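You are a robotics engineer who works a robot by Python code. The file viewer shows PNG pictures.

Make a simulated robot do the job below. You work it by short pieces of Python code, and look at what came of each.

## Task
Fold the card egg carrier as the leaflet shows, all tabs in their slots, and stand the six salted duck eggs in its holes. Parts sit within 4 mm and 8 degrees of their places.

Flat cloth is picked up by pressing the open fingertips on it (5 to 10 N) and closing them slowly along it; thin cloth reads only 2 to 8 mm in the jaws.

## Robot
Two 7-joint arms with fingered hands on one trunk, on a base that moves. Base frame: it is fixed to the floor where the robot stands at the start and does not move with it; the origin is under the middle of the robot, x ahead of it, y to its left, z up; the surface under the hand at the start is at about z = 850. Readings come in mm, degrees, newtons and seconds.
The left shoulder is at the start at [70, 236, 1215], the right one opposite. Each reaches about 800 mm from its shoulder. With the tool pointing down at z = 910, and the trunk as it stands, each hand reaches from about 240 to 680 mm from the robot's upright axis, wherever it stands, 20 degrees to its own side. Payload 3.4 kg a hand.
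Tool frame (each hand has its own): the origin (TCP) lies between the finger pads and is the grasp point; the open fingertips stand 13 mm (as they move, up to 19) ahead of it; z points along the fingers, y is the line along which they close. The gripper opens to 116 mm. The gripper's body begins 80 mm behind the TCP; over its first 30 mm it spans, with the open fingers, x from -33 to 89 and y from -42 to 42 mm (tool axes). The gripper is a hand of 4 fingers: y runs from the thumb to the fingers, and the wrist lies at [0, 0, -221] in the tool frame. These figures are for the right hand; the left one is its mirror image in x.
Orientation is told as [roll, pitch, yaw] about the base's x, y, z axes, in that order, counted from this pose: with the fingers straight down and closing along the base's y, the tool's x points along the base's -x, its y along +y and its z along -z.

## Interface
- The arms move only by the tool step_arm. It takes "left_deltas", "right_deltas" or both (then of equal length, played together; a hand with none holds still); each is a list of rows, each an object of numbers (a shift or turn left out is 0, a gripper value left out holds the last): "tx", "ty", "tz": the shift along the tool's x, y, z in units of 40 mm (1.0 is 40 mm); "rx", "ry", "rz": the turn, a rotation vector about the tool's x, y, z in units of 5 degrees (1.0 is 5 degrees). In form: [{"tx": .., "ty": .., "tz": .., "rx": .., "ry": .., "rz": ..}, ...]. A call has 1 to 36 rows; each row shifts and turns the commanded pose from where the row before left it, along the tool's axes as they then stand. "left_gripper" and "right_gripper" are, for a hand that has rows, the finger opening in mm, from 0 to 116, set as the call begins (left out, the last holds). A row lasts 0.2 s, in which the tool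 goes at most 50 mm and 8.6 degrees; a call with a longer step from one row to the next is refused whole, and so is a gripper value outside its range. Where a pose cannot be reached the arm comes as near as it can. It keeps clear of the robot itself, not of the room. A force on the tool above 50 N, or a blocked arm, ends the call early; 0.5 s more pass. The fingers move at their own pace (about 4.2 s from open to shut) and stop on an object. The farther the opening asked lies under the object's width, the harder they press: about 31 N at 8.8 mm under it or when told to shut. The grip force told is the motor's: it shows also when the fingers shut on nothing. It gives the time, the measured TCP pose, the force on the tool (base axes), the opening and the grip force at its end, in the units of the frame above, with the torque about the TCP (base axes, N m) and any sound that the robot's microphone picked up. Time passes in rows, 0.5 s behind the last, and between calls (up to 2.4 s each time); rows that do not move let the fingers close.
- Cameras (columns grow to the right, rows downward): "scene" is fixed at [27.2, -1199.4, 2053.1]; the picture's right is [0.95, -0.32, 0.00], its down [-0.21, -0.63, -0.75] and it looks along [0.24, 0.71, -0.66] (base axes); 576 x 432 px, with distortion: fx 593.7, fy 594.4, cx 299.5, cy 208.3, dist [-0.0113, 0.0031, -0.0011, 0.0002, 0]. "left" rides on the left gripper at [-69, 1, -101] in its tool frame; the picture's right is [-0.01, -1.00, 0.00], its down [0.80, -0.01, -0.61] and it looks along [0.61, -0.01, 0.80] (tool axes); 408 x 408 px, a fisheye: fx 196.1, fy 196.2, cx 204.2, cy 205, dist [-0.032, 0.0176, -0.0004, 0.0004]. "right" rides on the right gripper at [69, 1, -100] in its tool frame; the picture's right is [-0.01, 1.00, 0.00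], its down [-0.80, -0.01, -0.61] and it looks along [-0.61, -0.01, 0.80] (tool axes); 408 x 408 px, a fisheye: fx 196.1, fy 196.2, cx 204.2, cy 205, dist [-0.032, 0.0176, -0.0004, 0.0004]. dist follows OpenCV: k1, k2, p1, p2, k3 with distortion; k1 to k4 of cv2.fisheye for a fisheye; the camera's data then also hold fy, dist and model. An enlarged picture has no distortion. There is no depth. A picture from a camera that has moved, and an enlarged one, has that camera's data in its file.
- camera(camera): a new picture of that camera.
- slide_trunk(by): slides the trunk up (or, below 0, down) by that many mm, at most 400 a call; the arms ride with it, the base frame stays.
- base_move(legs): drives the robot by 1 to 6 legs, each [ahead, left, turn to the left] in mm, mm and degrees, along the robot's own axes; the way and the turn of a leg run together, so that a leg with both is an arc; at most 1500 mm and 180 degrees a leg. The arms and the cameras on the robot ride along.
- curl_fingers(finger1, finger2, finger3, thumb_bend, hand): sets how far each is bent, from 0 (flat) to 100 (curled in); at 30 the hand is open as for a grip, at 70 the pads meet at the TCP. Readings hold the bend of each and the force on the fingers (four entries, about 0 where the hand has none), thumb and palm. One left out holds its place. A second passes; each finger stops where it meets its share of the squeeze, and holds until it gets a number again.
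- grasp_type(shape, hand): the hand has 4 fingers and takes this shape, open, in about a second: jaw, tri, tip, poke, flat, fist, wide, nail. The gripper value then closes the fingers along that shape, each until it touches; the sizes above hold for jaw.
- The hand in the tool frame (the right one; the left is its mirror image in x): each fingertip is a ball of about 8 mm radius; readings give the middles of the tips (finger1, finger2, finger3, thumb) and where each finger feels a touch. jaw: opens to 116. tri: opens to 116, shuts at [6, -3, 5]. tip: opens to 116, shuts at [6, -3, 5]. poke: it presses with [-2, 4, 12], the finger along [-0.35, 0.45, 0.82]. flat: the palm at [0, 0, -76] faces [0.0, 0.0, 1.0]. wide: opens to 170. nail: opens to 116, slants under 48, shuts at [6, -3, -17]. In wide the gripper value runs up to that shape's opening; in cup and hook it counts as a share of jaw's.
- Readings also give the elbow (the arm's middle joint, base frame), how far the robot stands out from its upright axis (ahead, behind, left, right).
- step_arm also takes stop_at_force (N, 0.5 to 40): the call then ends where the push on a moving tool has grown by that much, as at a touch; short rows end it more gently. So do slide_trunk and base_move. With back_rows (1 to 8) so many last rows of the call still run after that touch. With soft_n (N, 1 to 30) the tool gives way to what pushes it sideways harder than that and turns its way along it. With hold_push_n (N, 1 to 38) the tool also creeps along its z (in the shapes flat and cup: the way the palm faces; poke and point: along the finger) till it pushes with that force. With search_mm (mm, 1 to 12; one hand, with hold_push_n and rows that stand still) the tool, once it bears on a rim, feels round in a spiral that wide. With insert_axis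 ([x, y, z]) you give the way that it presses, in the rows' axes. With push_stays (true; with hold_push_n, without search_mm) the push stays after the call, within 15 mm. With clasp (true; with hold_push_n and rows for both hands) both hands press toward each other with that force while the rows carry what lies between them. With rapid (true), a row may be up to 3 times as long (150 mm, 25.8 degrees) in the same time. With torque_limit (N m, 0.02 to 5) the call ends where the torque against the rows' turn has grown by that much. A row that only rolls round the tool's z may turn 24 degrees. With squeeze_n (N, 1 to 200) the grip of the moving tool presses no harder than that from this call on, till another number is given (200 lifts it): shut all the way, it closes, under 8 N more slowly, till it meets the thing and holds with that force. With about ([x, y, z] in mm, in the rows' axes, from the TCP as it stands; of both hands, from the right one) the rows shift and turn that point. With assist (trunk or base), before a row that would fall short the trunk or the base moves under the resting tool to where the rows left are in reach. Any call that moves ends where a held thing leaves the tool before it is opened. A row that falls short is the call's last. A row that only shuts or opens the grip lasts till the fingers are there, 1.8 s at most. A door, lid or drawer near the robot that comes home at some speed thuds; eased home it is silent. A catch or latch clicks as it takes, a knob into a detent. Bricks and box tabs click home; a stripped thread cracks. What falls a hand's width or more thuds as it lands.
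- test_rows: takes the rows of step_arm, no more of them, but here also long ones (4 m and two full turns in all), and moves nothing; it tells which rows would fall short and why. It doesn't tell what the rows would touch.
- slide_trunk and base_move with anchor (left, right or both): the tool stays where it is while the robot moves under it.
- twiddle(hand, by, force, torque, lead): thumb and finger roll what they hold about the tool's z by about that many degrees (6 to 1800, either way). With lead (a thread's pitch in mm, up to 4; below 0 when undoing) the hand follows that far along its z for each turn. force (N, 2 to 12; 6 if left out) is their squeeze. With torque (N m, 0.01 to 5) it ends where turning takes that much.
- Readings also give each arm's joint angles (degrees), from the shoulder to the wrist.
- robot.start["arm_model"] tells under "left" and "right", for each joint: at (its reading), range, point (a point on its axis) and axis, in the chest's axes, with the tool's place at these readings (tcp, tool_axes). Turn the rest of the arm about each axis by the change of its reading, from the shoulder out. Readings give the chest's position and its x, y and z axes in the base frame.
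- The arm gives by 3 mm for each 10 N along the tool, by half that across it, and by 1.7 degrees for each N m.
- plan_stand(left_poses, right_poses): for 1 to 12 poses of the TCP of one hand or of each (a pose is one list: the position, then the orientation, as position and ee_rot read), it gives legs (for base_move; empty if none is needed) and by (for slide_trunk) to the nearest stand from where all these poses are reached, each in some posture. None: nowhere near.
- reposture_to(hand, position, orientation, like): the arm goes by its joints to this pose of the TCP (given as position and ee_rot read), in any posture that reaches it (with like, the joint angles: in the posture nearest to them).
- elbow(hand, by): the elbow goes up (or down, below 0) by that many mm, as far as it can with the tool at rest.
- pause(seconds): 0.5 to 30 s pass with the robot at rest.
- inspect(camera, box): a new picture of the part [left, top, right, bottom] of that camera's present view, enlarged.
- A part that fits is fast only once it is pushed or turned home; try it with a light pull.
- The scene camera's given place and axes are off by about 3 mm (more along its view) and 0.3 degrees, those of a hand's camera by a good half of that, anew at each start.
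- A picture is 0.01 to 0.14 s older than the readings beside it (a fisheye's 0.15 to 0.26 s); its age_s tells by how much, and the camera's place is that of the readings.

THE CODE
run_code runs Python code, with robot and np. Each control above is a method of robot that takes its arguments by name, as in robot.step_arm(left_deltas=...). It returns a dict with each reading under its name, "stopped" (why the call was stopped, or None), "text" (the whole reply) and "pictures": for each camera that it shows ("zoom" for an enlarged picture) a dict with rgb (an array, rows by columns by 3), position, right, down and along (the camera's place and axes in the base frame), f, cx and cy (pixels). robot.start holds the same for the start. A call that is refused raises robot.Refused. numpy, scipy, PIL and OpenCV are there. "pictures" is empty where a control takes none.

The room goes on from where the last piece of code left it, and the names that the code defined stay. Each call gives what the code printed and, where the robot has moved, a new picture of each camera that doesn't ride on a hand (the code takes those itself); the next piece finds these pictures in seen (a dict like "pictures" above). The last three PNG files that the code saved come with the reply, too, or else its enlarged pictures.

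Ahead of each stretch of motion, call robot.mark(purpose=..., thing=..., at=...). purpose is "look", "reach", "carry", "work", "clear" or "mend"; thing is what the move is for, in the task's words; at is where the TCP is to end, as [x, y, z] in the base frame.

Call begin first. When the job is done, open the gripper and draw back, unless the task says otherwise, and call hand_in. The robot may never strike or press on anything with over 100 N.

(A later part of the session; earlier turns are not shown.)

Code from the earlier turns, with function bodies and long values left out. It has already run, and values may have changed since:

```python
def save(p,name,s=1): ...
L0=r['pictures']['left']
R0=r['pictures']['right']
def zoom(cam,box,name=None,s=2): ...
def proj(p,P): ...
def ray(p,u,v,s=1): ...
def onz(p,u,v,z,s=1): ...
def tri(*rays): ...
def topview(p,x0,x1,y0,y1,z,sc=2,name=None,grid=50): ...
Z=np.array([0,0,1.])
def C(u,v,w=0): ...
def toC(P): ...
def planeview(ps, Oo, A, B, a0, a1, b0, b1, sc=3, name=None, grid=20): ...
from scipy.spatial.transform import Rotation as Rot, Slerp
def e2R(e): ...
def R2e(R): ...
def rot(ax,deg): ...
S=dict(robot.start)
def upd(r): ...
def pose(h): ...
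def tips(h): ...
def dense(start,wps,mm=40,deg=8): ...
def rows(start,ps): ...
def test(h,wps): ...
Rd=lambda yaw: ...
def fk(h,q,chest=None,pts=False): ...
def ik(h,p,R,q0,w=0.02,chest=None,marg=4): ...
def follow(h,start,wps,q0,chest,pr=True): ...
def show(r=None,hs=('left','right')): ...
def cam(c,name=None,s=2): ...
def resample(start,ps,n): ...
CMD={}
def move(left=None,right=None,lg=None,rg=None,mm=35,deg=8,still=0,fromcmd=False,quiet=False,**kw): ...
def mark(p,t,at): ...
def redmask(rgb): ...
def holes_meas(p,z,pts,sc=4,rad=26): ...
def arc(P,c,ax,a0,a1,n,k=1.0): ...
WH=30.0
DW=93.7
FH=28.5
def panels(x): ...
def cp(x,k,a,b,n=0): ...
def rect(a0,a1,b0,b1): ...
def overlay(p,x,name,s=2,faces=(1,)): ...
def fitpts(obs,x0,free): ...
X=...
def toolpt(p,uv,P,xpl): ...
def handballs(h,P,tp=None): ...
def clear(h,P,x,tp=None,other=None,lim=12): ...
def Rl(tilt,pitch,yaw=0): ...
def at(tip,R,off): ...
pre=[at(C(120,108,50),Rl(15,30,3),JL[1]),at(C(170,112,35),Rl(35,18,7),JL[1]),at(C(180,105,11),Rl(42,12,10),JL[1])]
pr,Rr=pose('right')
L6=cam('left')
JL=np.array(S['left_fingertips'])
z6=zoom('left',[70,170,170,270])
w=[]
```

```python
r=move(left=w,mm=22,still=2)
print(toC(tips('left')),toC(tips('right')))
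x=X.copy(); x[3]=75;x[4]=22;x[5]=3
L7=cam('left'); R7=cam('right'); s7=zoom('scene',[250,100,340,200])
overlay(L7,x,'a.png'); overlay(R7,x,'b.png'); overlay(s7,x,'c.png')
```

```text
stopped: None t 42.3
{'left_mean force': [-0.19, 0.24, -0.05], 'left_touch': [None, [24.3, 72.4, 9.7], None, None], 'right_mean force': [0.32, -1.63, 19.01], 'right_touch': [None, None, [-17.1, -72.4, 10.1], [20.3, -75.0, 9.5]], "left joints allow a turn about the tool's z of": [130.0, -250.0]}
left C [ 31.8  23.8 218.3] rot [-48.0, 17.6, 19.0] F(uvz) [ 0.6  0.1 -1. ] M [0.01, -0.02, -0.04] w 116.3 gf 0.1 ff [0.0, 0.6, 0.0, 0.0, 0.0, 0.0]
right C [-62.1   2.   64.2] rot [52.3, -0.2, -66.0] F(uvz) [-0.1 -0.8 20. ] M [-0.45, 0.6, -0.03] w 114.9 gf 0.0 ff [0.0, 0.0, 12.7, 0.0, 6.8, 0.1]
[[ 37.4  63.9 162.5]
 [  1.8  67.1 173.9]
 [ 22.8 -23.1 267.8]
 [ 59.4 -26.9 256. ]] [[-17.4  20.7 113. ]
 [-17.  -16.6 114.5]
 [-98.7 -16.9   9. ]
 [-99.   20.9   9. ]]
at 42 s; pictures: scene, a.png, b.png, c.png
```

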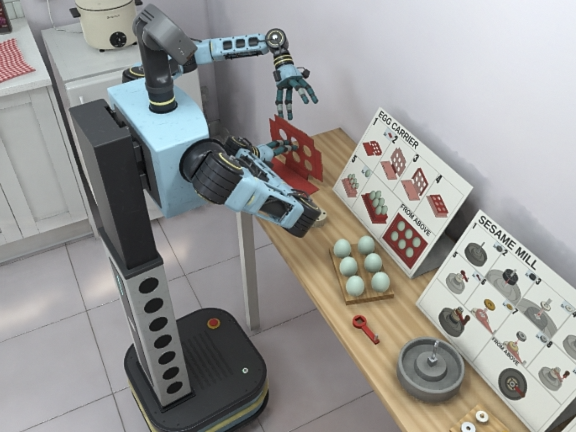

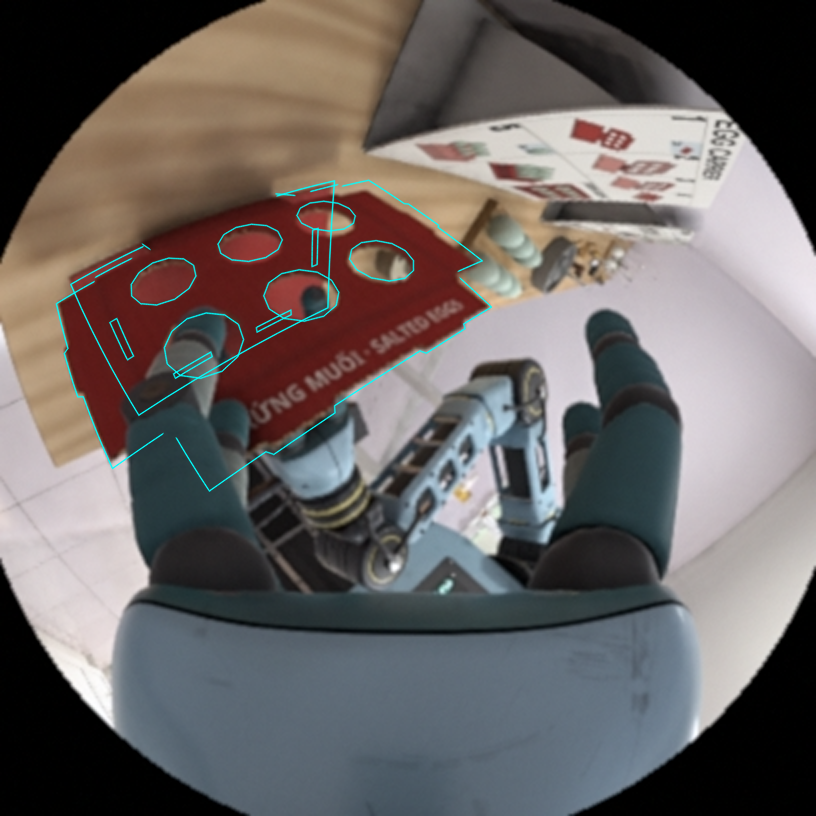

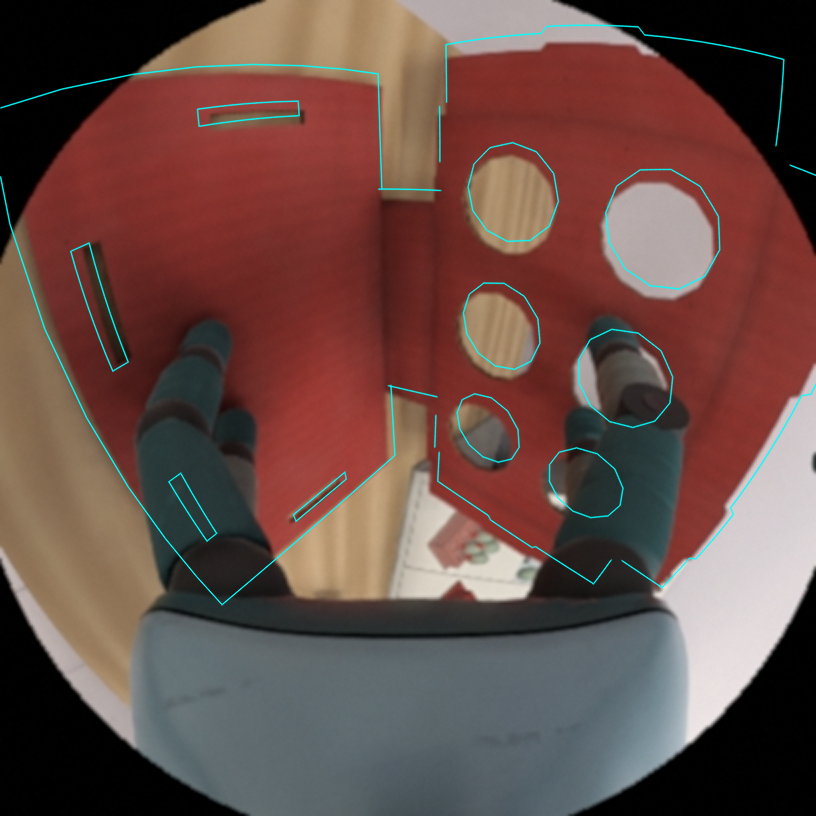

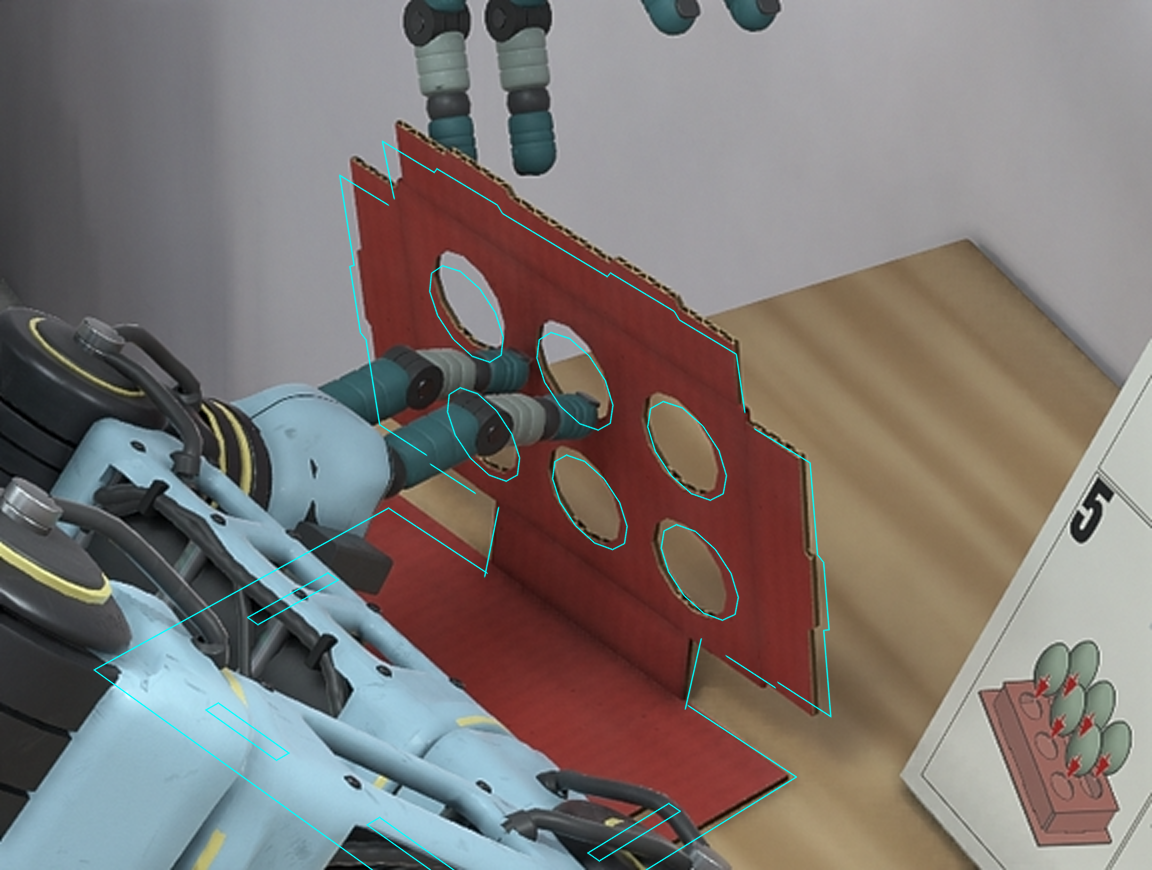

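```python
xs=fitpts([(s7,(787,778),('base',0,-111.7,1.4)),(s7,(690,640),('wall',WH,-55,1.4)),(s7,(813,713),('right',FH,-60.3,1.4)),(s7,(804,457),('right',FH,60.3,1.4)),(s7,(736,346),('front',FH,-91,1.4)),(s7,(397,123),('front',FH,91,1.4)),(s7,(351,160),('left',FH,60.3,1.4))],x,[0,1,2,3,4,5])
xr=fitpts([(R7,(378,86),('base',0,111.7,1.4)),(R7,(393,457),('base',0,-111.7,1.4)),(R7,(434,202),('wall',WH,55,1.4)),(R7,(443,58),('left',FH,-60.3,1.4)),(R7,(431,492),('right',FH,-60.3,1.4)),(R7,(84,249),('base',-131,65,1.4)),(R7,(304,110),('base',-44,96.7,1.4)),(R7,(658,239),('deck',93,58,1.4)),(R7,(510,204),('deck',35,58,1.4))],xs,[0,1,2,3,4])
X=np.array([0,-2,0,83,10,2,0,0.])
oth=handballs('right',pose('right'))
Rw=Rl(35,-24,-10)
w=[at(C(6,60,140),Rl(44,-21,-7),JL[1]),at(C(13,38,95),Rl(40,-24,-10),JL[1]),at(C(15,27,42),Rw,JL[1])]
for P in dense(pose('left'),w,20): print(clear('left',P,X,JL,oth,25))
w2=[at(C(8,27,38),Rw,JL[1]),at(C(-4,27,35),Rw,JL[1])]
x=X.copy(); x[3]=118; x[4]=-32
print(clear('left',w2[-1],x,JL,oth,25))
test('left',w+w2)
```

```text
fit [ 3.2  0.6 -1.1 80.8 13.7  1.7  0.   0. ] res [0.7 0.8 2.  0.3 0.9 0.5 0.3]
fit [ 3.3 -6.5 -0.1 87.7  8.6  1.7  0.   0. ] res [2.7 2.3 1.1 2.6 0.8 1.7 0.6 1.9 0.7]
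deck:f2_d0.0 -1.3 front:f2_d0.0 -2.7 left:f2_d0.2 18.1
deck:f2_d0.0 -2.1 front:f2_d0.1 -0.1 left:f2_d0.4 15.4
deck:f2_d0.0 -1.3 front:f2_d0.3 5.5 left:f2_d0.5 14.9
deck:f2_d0.0 0.2 front:f2_d0.6 13.9 left:f2_d0.8 20.3 other:f2_d0.0 16.7
deck:f2_d0.0 1.8 front:f2_d0.9 22.9 other:f2_d0.0 11.4
deck:f2_d0.0 3.4 front:f3_d0.0 23.6 other:f2_d0.0 13.3
deck:f2_d0.0 3.1 front:f3_d0.0 21.6 other:f2_d0.2 22.1
wall:f2_d0.0 22.7 deck:f2_d0.0 2.8 right:f3_d0.0 23.8
wall:f2_d0.0 7.6 deck:f2_d0.0 2.6 right:f3_d0.0 19.4 table:f1_d0.0 21.1
wall:f2_d0.0 4.1 deck:f2_d0.0 0.0 front:box 14.9 right:f3_d0.0 9.7 table:f1_d0.0 14.1 other:f2_p 22.0
left every row is in reach
left fingertips at the last pose, as now bent (base frame): [[512.0, 283.0, 870.0], [478.0, 275.0, 886.0], [534.0, 178.0, 955.0], [568.0, 186.0, 939.0]]
at 42 s; pictures: scene
```

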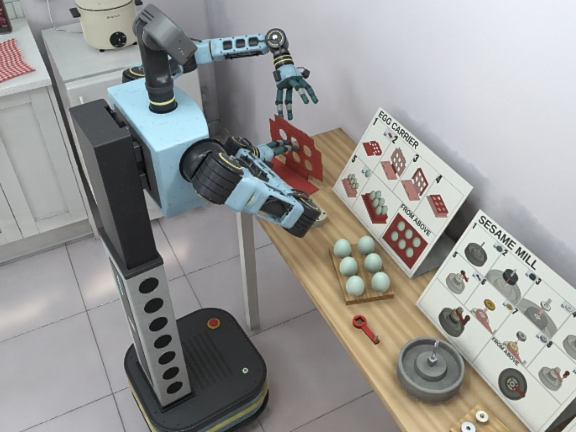

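```python
w=[at(C(3,35,162),Rl(44,-22,-8),JL[1]),at(C(6,27,146),Rl(42,-24,-10),JL[1]),at(C(11,27,95),Rl(38,-24,-10),JL[1]),at(C(13,27,44),Rw,JL[1]),at(C(8,27,37),Rw,JL[1])+(5,),at(C(1.5,27,35),Rw,JL[1])+(3,)]
mark('work','card egg carrier (crease the back wall)',w[-1][0])
r=move(left=w,mm=18,still=3)
print(toC(tips('left')),toC(tips('right')))
x=xs.copy(); x[3]=108;x[4]=-18;x[5]=0
L8=cam('left'); R8=cam('right'); s8=zoom('scene',[250,100,340,200])
overlay(L8,x,'a.png'); overlay(R8,x,'b.png'); overlay(s8,x,'c.png')
```

```text
stopped: None t 46.6
{'left_mean force': [8.11, 2.86, 3.67], 'left_touch': [None, [23.3, 72.7, 9.5], None, None], 'right_mean force': [-1.51, -2.0, 20.1], 'right_touch': [[15.4, 73.1, 10.2], None, [-19.2, -74.6, 9.8], [17.7, -73.9, 10.6]], "left joints allow a turn about the tool's z of": [120.0, -240.0]}
left C [ 27.5 -28.8  66.1] rot [-34.6, 23.8, 13.4] F(uvz) [ 8.  -0.2  4.2] M [0.28, -0.09, -0.52] w 116.3 gf 0.0 ff [0.0, 8.7, 0.1, 0.0, 0.1, 0.0]
right C [-62.5   1.9  64.4] rot [52.3, 0.1, -65.8] F(uvz) [-1.9 -0.9 20.2] M [-0.36, 0.63, 0.04] w 115.9 gf 0.1 ff [1.5, 0.0, 8.2, 0.0, 11.9, 0.0]
[[ 37.5  21.8  20.3]
 [  3.8  28.2  35.5]
 [ 12.7 -83.7 104.6]
 [ 47.3 -90.7  88.8]] [[-18.8  20.8 112.5]
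 [-17.3 -16.7 114.6]
 [-98.9 -16.8   9.1]
 [-99.4  21.6   9.4]]
at 47 s; pictures: scene, a.png, b.png, c.png
```

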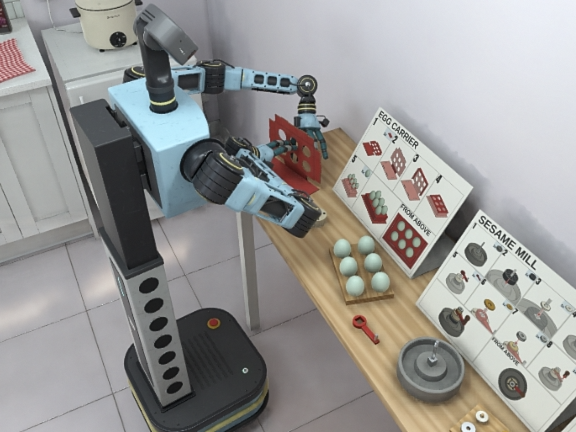

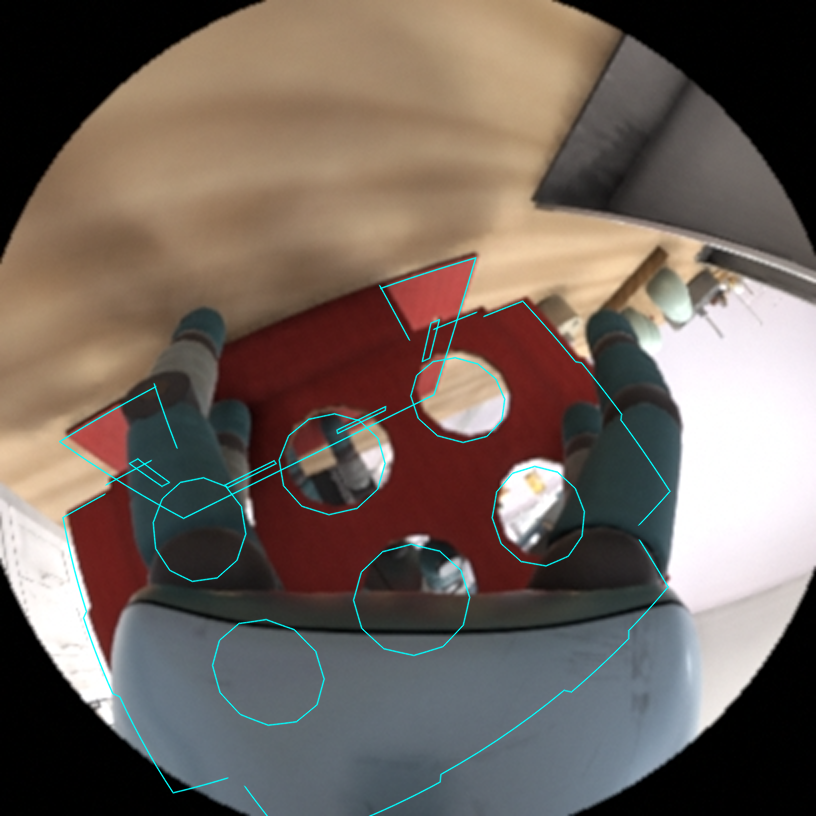

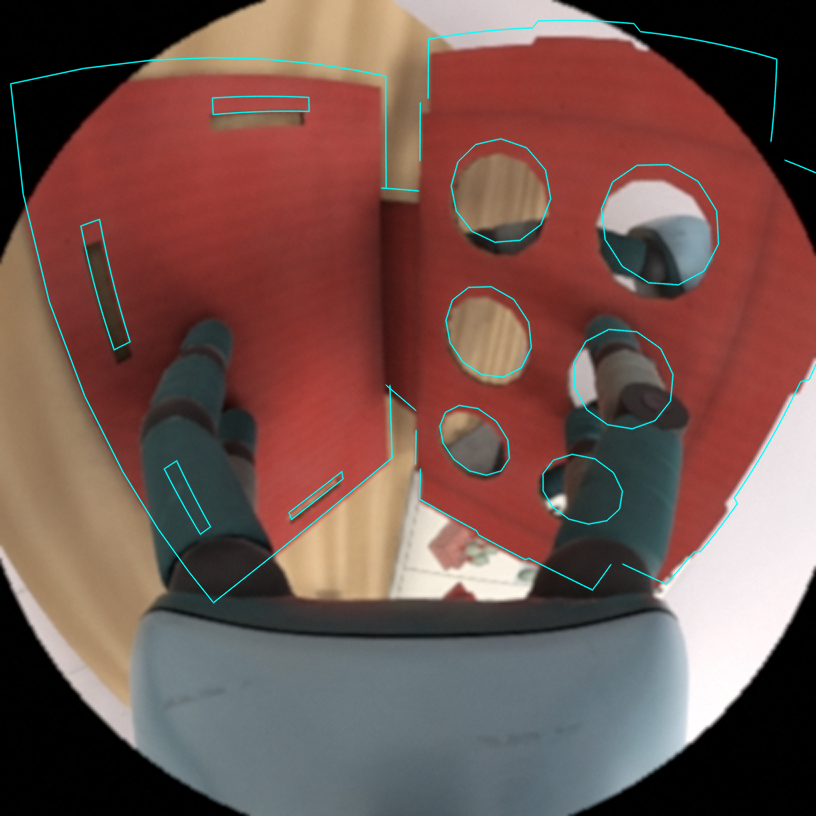

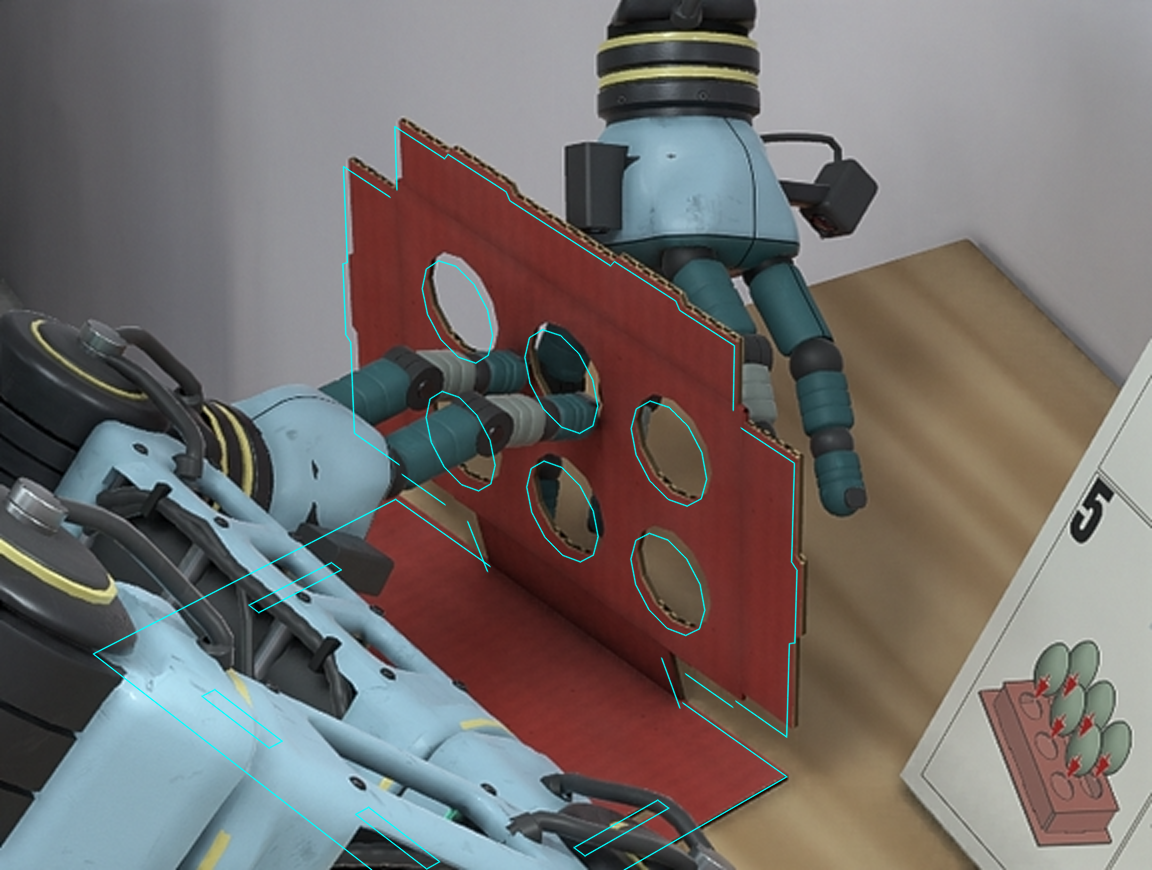

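```python
w=[at(C(25,35,42),Rw,JL[1]),at(C(40,85,90),Rl(42,-20,-6),JL[1]),at(C(36,114,120),Rl(48,-8,0),JL[1])]
mark('reach','card egg carrier (left flap)',w[-1][0])
r=move(left=w,mm=25,still=1)
print(toC(tips('left')),toC(tips('right')))
x=xs.copy(); x[3]=88;x[4]=0;x[5]=0
L9=cam('left'); R9=cam('right'); s9=zoom('scene',[250,100,340,200])
overlay(L9,x,'a.png'); overlay(R9,x,'b.png'); overlay(s9,x,'c.png')
```

```text
stopped: None t 49.1
{'left_touch': [None, [25.5, 65.5, 4.0], None, None], 'right_touch': [None, None, [-18.9, -74.4, 10.4], [18.6, -73.5, 10.5]], "left joints allow a turn about the tool's z of": [120.0, -240.0]}
left C [ 54.7  76.2 168.9] rot [-48.2, 8.5, 24.6] F(uvz) [ 0.7 -0.7  0.4] M [0.04, -0.01, -0.07] w 116.3 gf 0.0 ff [0.1, 0.4, 0.0, 0.0, 0.0, 0.0]
right C [-60.6   1.3  66. ] rot [52.2, 0.2, -65.7] F(uvz) [-1.7 -1.6 20.4] M [-0.23, 0.81, 0.18] w 115.8 gf 0.0 ff [0.0, 0.1, 3.9, 0.0, 16.1, 0.0]
[[ 65.2 116.6 114. ]
 [ 26.8 116.9 119.2]
 [ 42.6  28.8 217.1]
 [ 80.7  28.6 211.3]] [[-16.9  19.8 115.6]
 [-15.3 -17.4 116. ]
 [-97.1 -17.4  10.7]
 [-97.9  19.4   9.6]]
at 49 s; pictures: scene, a.png, b.png, c.png
```

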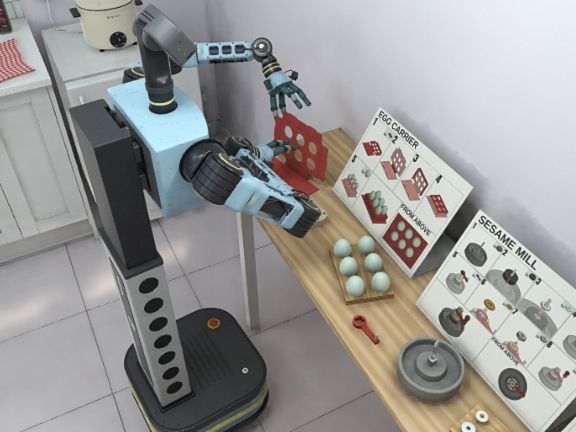

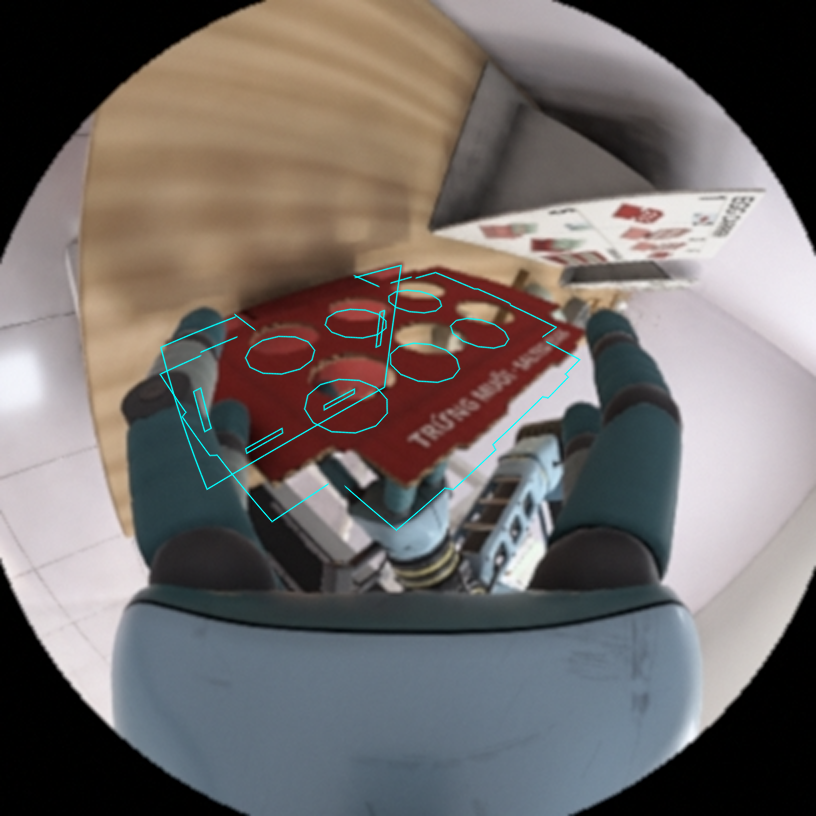

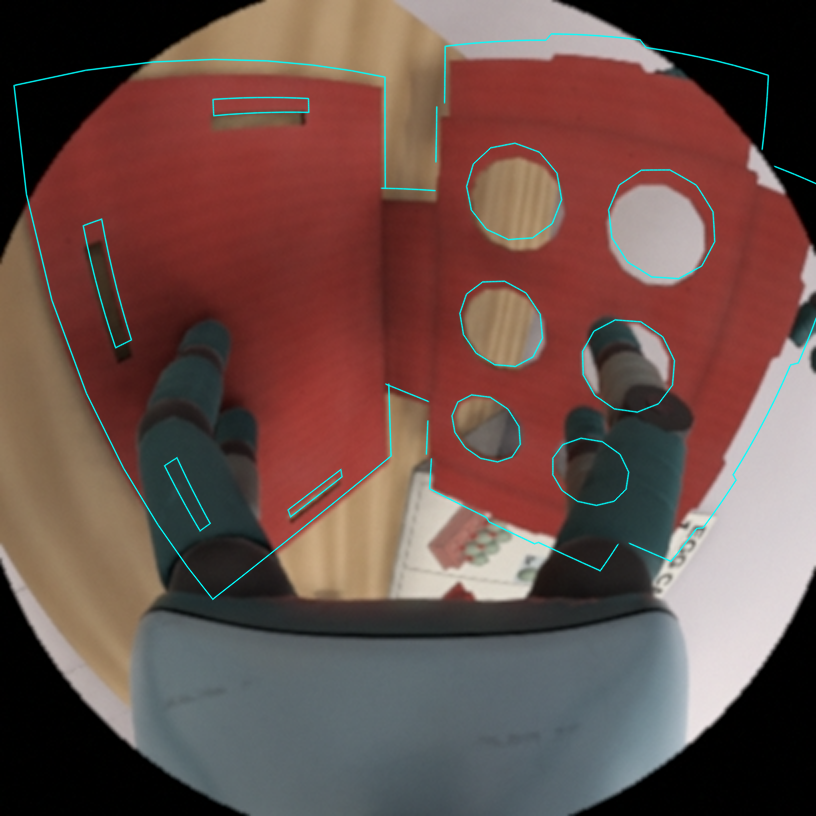

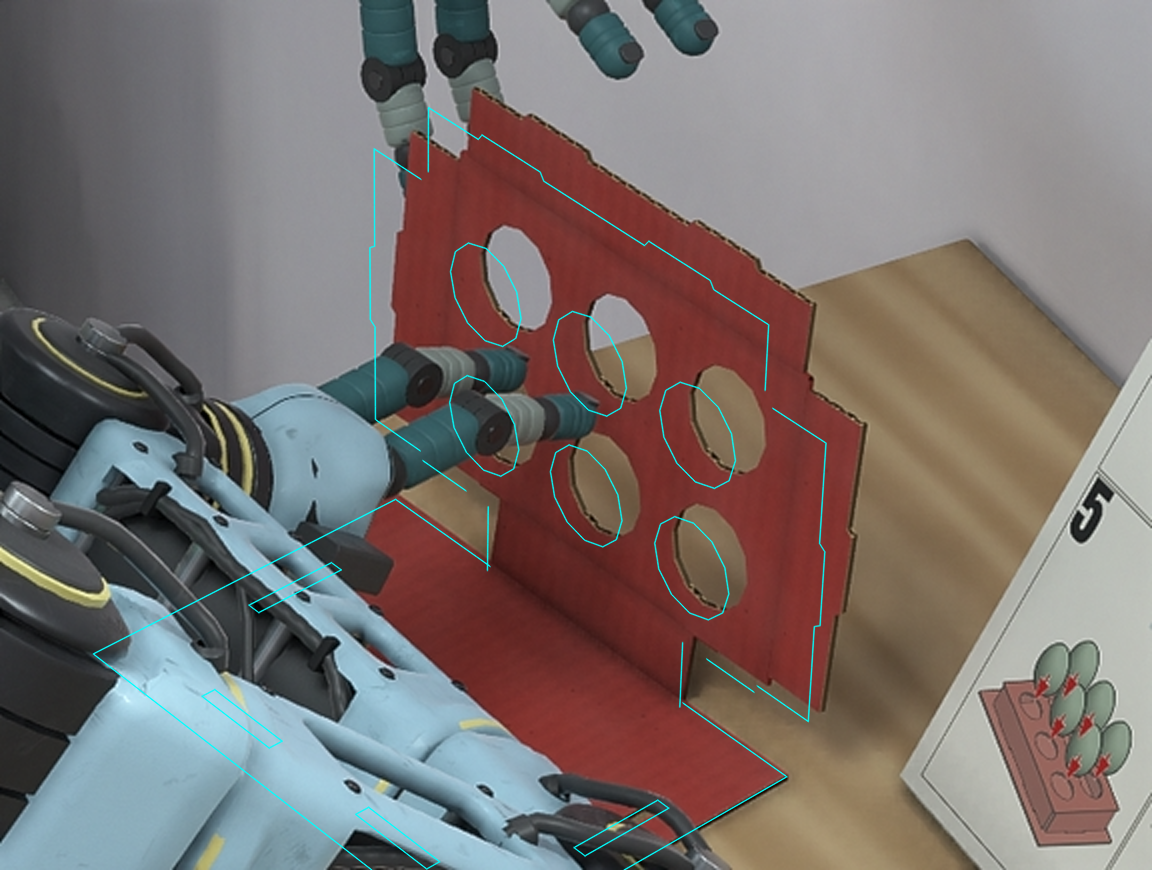

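```python
r=robot.camera(camera='left'); print(r['text'][:600]); 
pL,RL=pose('left'); print(pL+RL@np.array([-69,1,-101]),L9['position'],r['pictures']['left']['position'],toC(CMD['left'][0]),S['chest position'],S['left_joint angles'])
xs=fitpts([(s9,(787,778),('base',0,-111.7,1.4)),(s9,(694,638),('wall',WH,-55,1.4)),(s9,(821,711),('right',FH,-60.3,1.4)),(s9,(862,427),('right',FH,60.3,1.4)),(s9,(812,305),('front',FH,-91,1.4)),(s9,(473,90),('front',FH,91,1.4)),(s9,(411,133),('left',FH,60.3,1.4)),(s9,(488,568),('base',0,55,1.4))],x,[0,1,2,3,4])
xl=fitpts([(L9,(400,486),('front',FH,91,-1.4)),(L9,(270,481),('left',FH,60.3,-1.4)),(L9,(441,266),('right',FH,-60.3,-1.4)),(L9,(586,333),('front',FH,-91,-1.4)),(L9,(402,265),('base',0,-111.7,1.4)),(L9,(352,383),('deck',93,58,-1.4)),(L9,(284,343),('deck',35,58,-1.4))],xs,[0,1,2,4])
```

```text
taken
[ 554.1  446.5 1076.5] [ 557.3  445.8 1077. ] [ 557.3  445.8 1077. ] [ 61.6  73.7 169.7] [54.6, 56.1, 1214.5] [69.2, 57.1, -70.1, 88.2, -57.5, 68.2, -55.4]
fit [ 2.9  0.8 -1.1 75.7  6.8  0.   0.   0. ] res [0.8 0.8 1.4 0.5 0.4 0.4 0.6 0.8]
fit [-0.1 -3.6 -0.6 75.7  6.6  0.   0.   0. ] res [2.3 2.5 2.9 1.8 1.8 2.1 1.3]
at 49 s; pictures: none, as the robot has not moved
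```

```python
MOUNT={}
for h,p in (('left',L0),('right',R0)):
    P0=np.array(robot.start[h+'_position']); Rr=e2R(robot.start[h+'_ee_rot'])
    MOUNT[h]=(Rr.T@(p['position']-P0),Rr.T@np.stack([p['right'],p['down'],p['along']],1))
def settle(hs=('left','right')):
    for h in hs:
        p=cam(h); Rr=Rot.from_matrix(np.stack([p['right'],p['down'],p['along']],1)@np.linalg.inv(MOUNT[h][1])).as_matrix()
        S[h+'_position']=(p['position']-Rr@MOUNT[h][0]).round(2).tolist(); S[h+'_ee_rot']=R2e(Rr).round(2).tolist()
settle(); print(toC(tips('left'))[1],S['left_ee_rot'])
def sidetip(phi,s,hu,hv,z,l=21):
    c,sn=np.cos(np.radians(phi)),np.sin(np.radians(phi)); return C(hu-l*sn+9.4*c,hv+s*(l*c+9.4*sn),z)
def lw(phi,l=21): return at(sidetip(phi,1,-6,90.7,118,l),Rl(48,-6+6*min(phi,115)/115,20*phi/115),JL[1])
for ph in (0,30,60,90,115,125):
    print(ph,clear('left',lw(ph),np.array([0,-3,-.8,84,13,0,ph,0]),JL,handballs('right',pose('right')),20))
mark('work','card egg carrier (fold the left flap)',lw(118)[0])
r=move(left=[lw(ph) for ph in range(0,61,10)],mm=9,still=3)
print(toC(tips('left'))[1],toC(tips('right')))
x=xs.copy(); x[3]=84;x[4]=13;x[6]=58
L10=cam('left'); s10=zoom('scene',[250,100,340,200]); xl=x+np.array([-3,-3.8,.3,0,0,0,0,0])
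overlay(L10,xl,'a.png'); cam('right','b.png'); overlay(s10,x,'c.png')
```

```text
[ 27.  115.4 120.4] [-48.21, 8.7, 24.59]
0 deck:f2_d0.0 13.7 left:f2_d0.0 0.1
30 deck:f2_d0.0 13.5 left:f2_d0.0 0.0
60 deck:f2_d0.0 13.2 left:f2_d0.0 -0.1
90 deck:f2_d0.0 13.0 left:f2_d0.0 -0.4
115 deck:f1_d0.0 8.1 left:f2_d0.0 -0.6
125 deck:f1_d0.0 6.2 left:f2_d0.0 -0.7
stopped: None t 52.4
{'left_mean force': [4.08, 3.86, -0.36], 'left_touch': [None, [22.8, 65.5, 8.0], None, None], 'right_mean force': [-4.55, -4.23, 20.0], 'right_touch': [[13.9, 73.7, 10.1], None, [-19.6, -74.0, 9.9], [16.9, -74.7, 10.2]], "left joints allow a turn about the tool's z of": [130.0, -210.0]}
left C [ 12.1  73.3 167.6] rot [-48.2, 2.2, 34.2] F(uvz) [ 4.5  2.3 -0.1] M [0.21, -0.19, -0.21] w 116.3 gf 0.0 ff [0.0, 4.9, 0.0, 0.0, 0.0, 0.0]
right C [-63.2   0.8  65.2] rot [52.4, 0.2, -65.7] F(uvz) [-5.8 -3.5 19.6] M [-0.22, 0.61, 0.16] w 115.9 gf 0.1 ff [3.8, 0.0, 5.3, 0.0, 14.7, 0.0]
[-16.6 109.8 115.2] [[-19.4  19.1 114. ]
 [-18.1 -17.8 115.4]
 [-99.5 -17.9   9.8]
 [-99.8  19.3   9. ]]
at 52 s; pictures: scene, a.png, b.png, c.png
```

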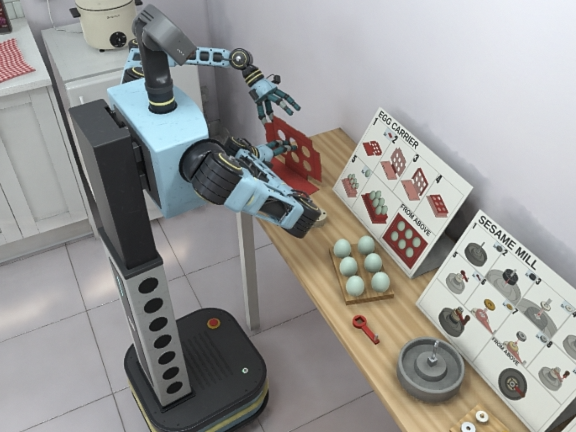

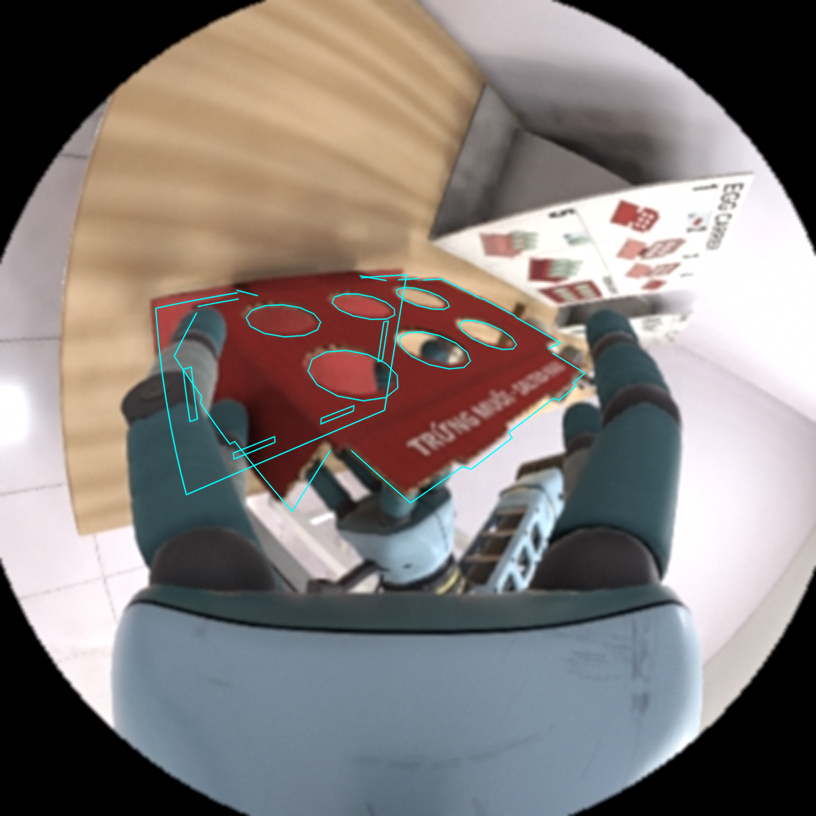

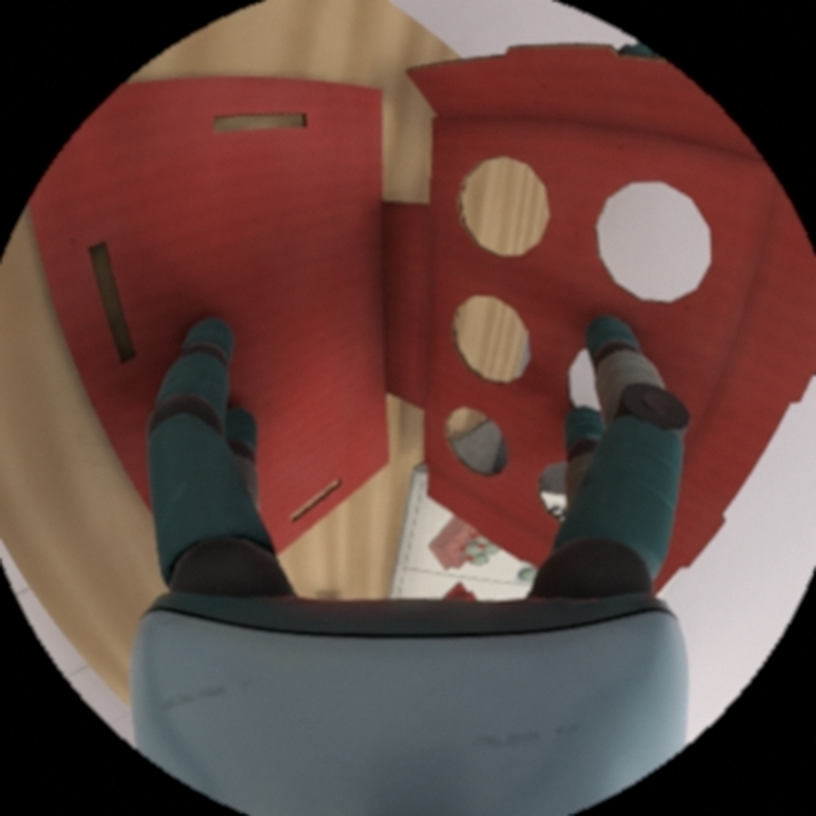

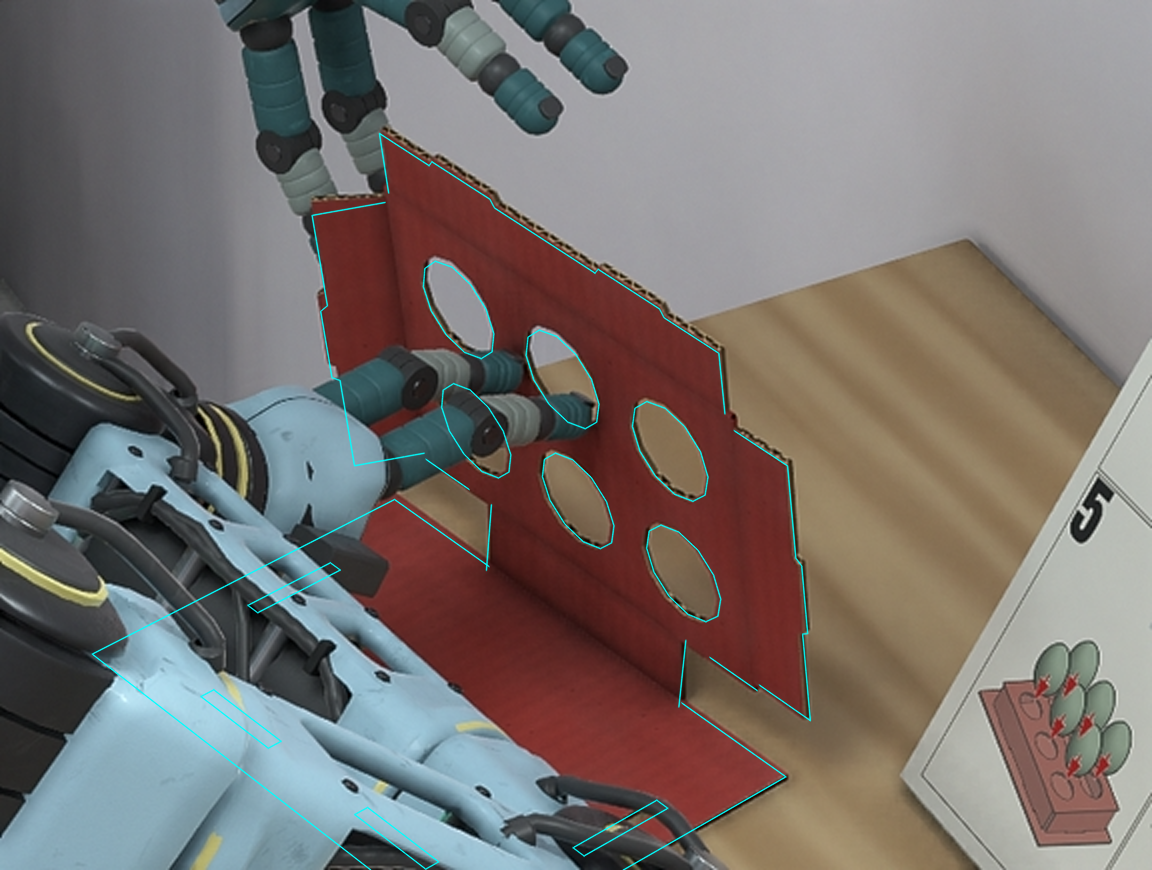

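```python
r=move(left=[lw(ph,22) for ph in range(70,126,11)],mm=9,still=3,fromcmd=True)
print(toC(tips('left'))[1],toC(tips('right')))
x=xs.copy(); x[3]=84;x[4]=13;x[6]=118
xl=x+np.array([-3,-3.8,.3,0,0,0,0,0]); xr=x+np.array([-1,-7,.6,0,0,0,0,0])
L11=zoom('left',[90,130,260,300]); R11=zoom('right',[170,20,290,130]); s11=zoom('scene',[250,100,340,200])
overlay(L11,xl,'a.png'); overlay(R11,xr,'b.png'); overlay(s11,x,'c.png')
```

```text
stopped: None t 54.5
{'left_mean force': [-0.37, 4.2, -0.52], 'left_touch': [None, [17.5, 62.0, 9.1], None, None], 'right_mean force': [-2.16, -1.97, 20.39], 'right_touch': [None, None, [-16.8, -73.1, 10.0], [18.3, -74.4, 9.8]], "left joints allow a turn about the tool's z of": [160.0, -180.0]}
left C [  3.7  56.2 169.7] rot [-48.0, -0.4, 45.7] F(uvz) [1.  4.2 0. ] M [0.23, 0.02, -0.14] w 115.8 gf 0.1 ff [0.0, 3.2, 0.0, 0.1, 0.0, 0.1]
right C [-61.3   0.6  64.7] rot [51.8, -0.4, -66.0] F(uvz) [-3.2  0.5 19.7] M [-0.55, 0.75, -0.09] w 114.7 gf 0.0 ff [0.1, 0.0, 15.5, 0.0, 4.3, 0.0]
[-29.1  88.3 117.5] [[-17.9  20.4 114.2]
 [-15.7 -17.7 114.6]
 [-98.3 -18.5   9.9]
 [-98.2  18.6  10.6]]
at 55 s; pictures: scene, a.png, b.png, c.png
```

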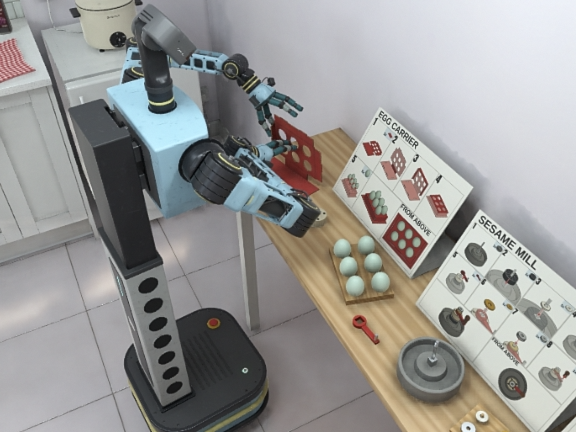

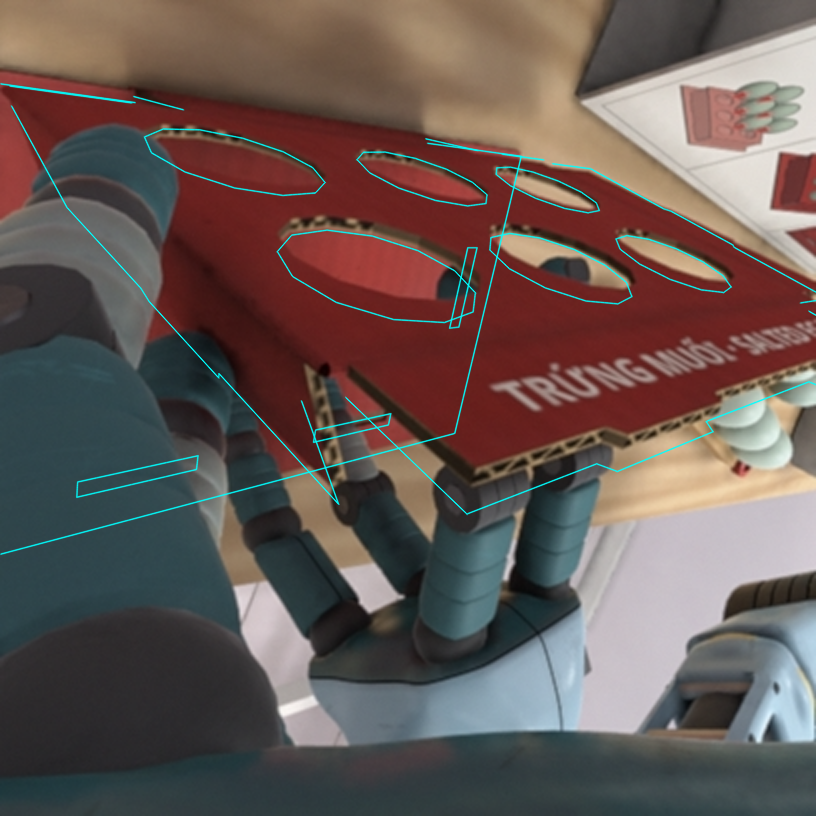

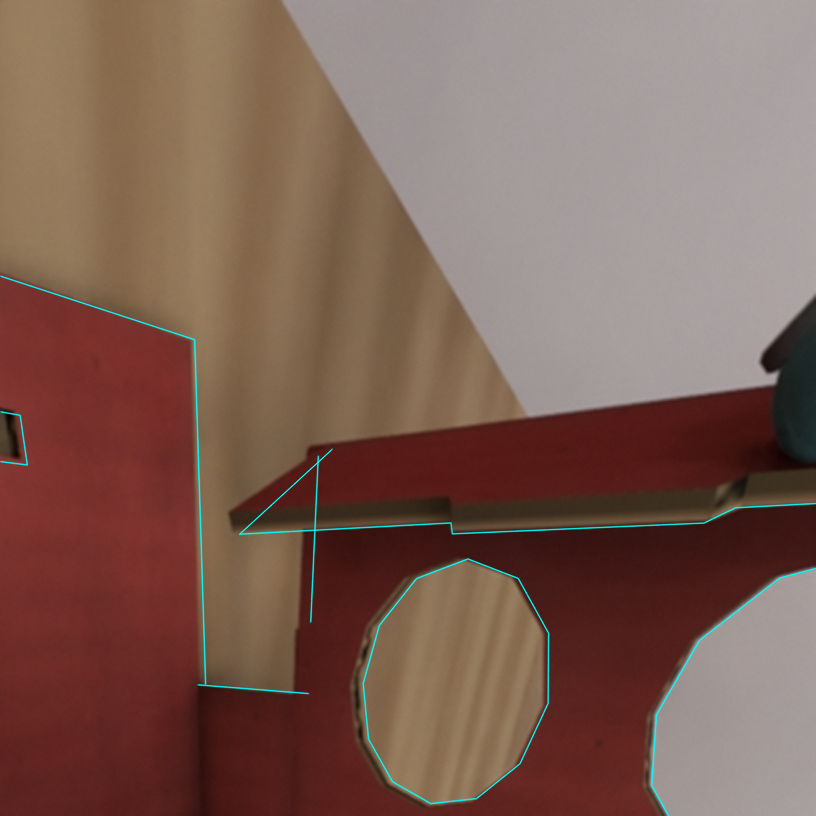

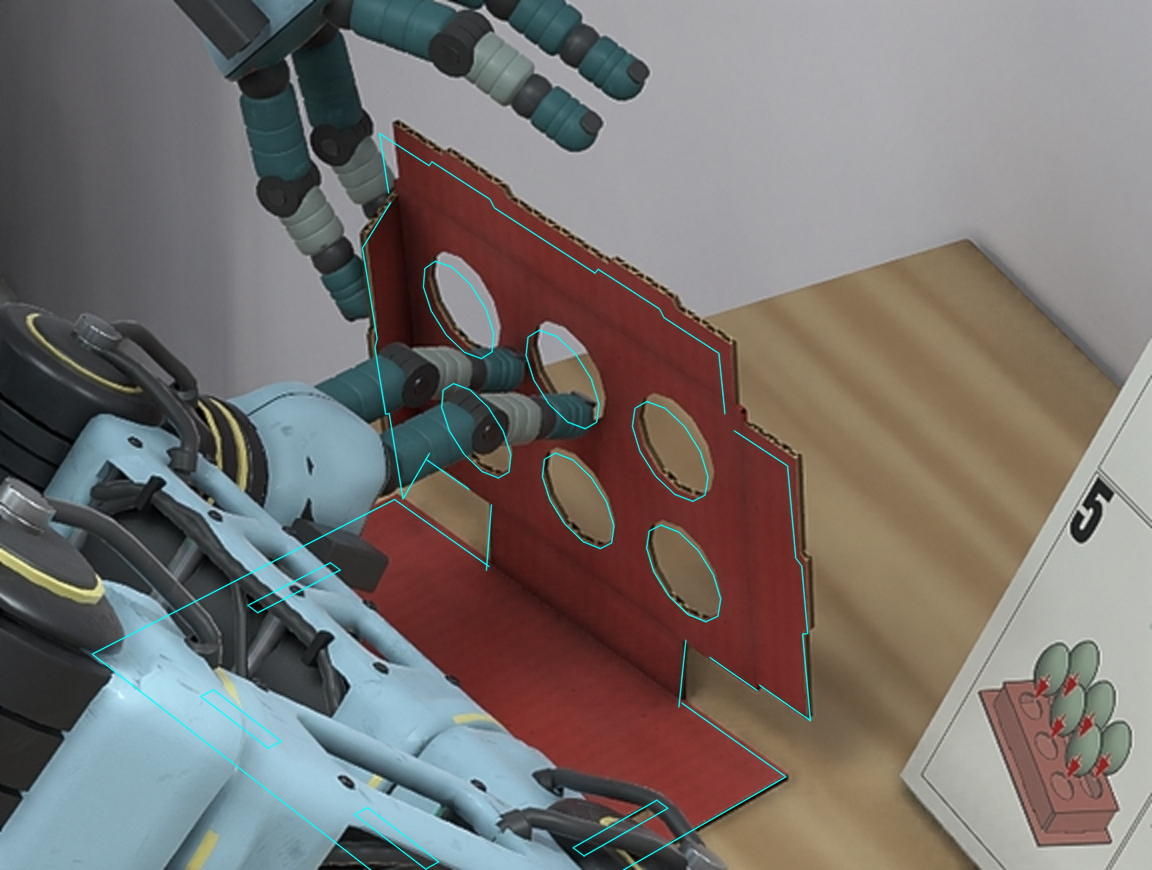

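```python
xr=fitpts([(R11,(233,532),('left',FH,-60.3,1.4)),(R11,(229,513),('left',FH,-60.3,-1.4)),(R11,(308,449),('deck',0,DW+1.4,1.4)),(R11,(192,339),('base',0,111.7,1.4)),(R11,(202,684),('base',0,55,1.4)),(R11,(294,693),('wall',WH-1.4,55,1.4)),(R11,(467,559),('deck',35,78,1.4)),(R11,(427,806),('deck',35,38,1.4)),(R11,(646,786),('deck',73,58,1.4)),(R11,(750,474),('left',FH,18,-1.4))],xr,[0,1,3,4,6])
r=move(left=[lw(ph,22) for ph in (110,95,80,65)],mm=9,still=2,fromcmd=True)
print(toC(tips('left'))[1])
x=xs.copy(); x[3]=75;x[4]=3;x[6]=88
xr=xr.copy(); xr[3:7]=x[3:7]
L12=zoom('left',[90,130,260,300],'a.png'); R12=zoom('right',[170,20,290,130]); s12=zoom('scene',[250,100,340,200])
overlay(R12,xr,'b.png'); overlay(s12,x,'c.png')
```

```text
fit [  1.1  -7.6  -0.5  88.3   7.8   0.  109.6   0. ] res [0.8 0.8 0.7 1.4 1.6 1.7 1.5 1.4 8.6 0.3]
stopped: None t 56.0
{'left_mean force': [0.24, 0.01, 0.0], 'right_mean force': [-2.75, -1.8, 19.94], 'right_touch': [None, None, [-19.0, -74.3, 9.7], [16.7, -74.1, 10.4]], "left joints allow a turn about the tool's z of": [130.0, -210.0]}
left C [  9.8  73.1 167.3] rot [-48.1, 2.3, 35.3] F(uvz) [-0.3  0.6  0.3] M [0.04, 0.01, 0.01] w 115.7 gf 0.0 ff [0.1, 0.0, 0.0, 0.0, 0.0, 0.1]
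right C [-61.6   0.5  64.6] rot [51.8, 0.0, -65.7] F(uvz) [-3.7 -0.4 19.1] M [-0.5, 0.82, -0.04] w 115.7 gf 0.0 ff [0.0, 0.0, 12.5, 0.0, 6.9, 0.1]
[-18.6 107.9 115.4]
at 56 s; pictures: scene, a.png, b.png, c.png
```

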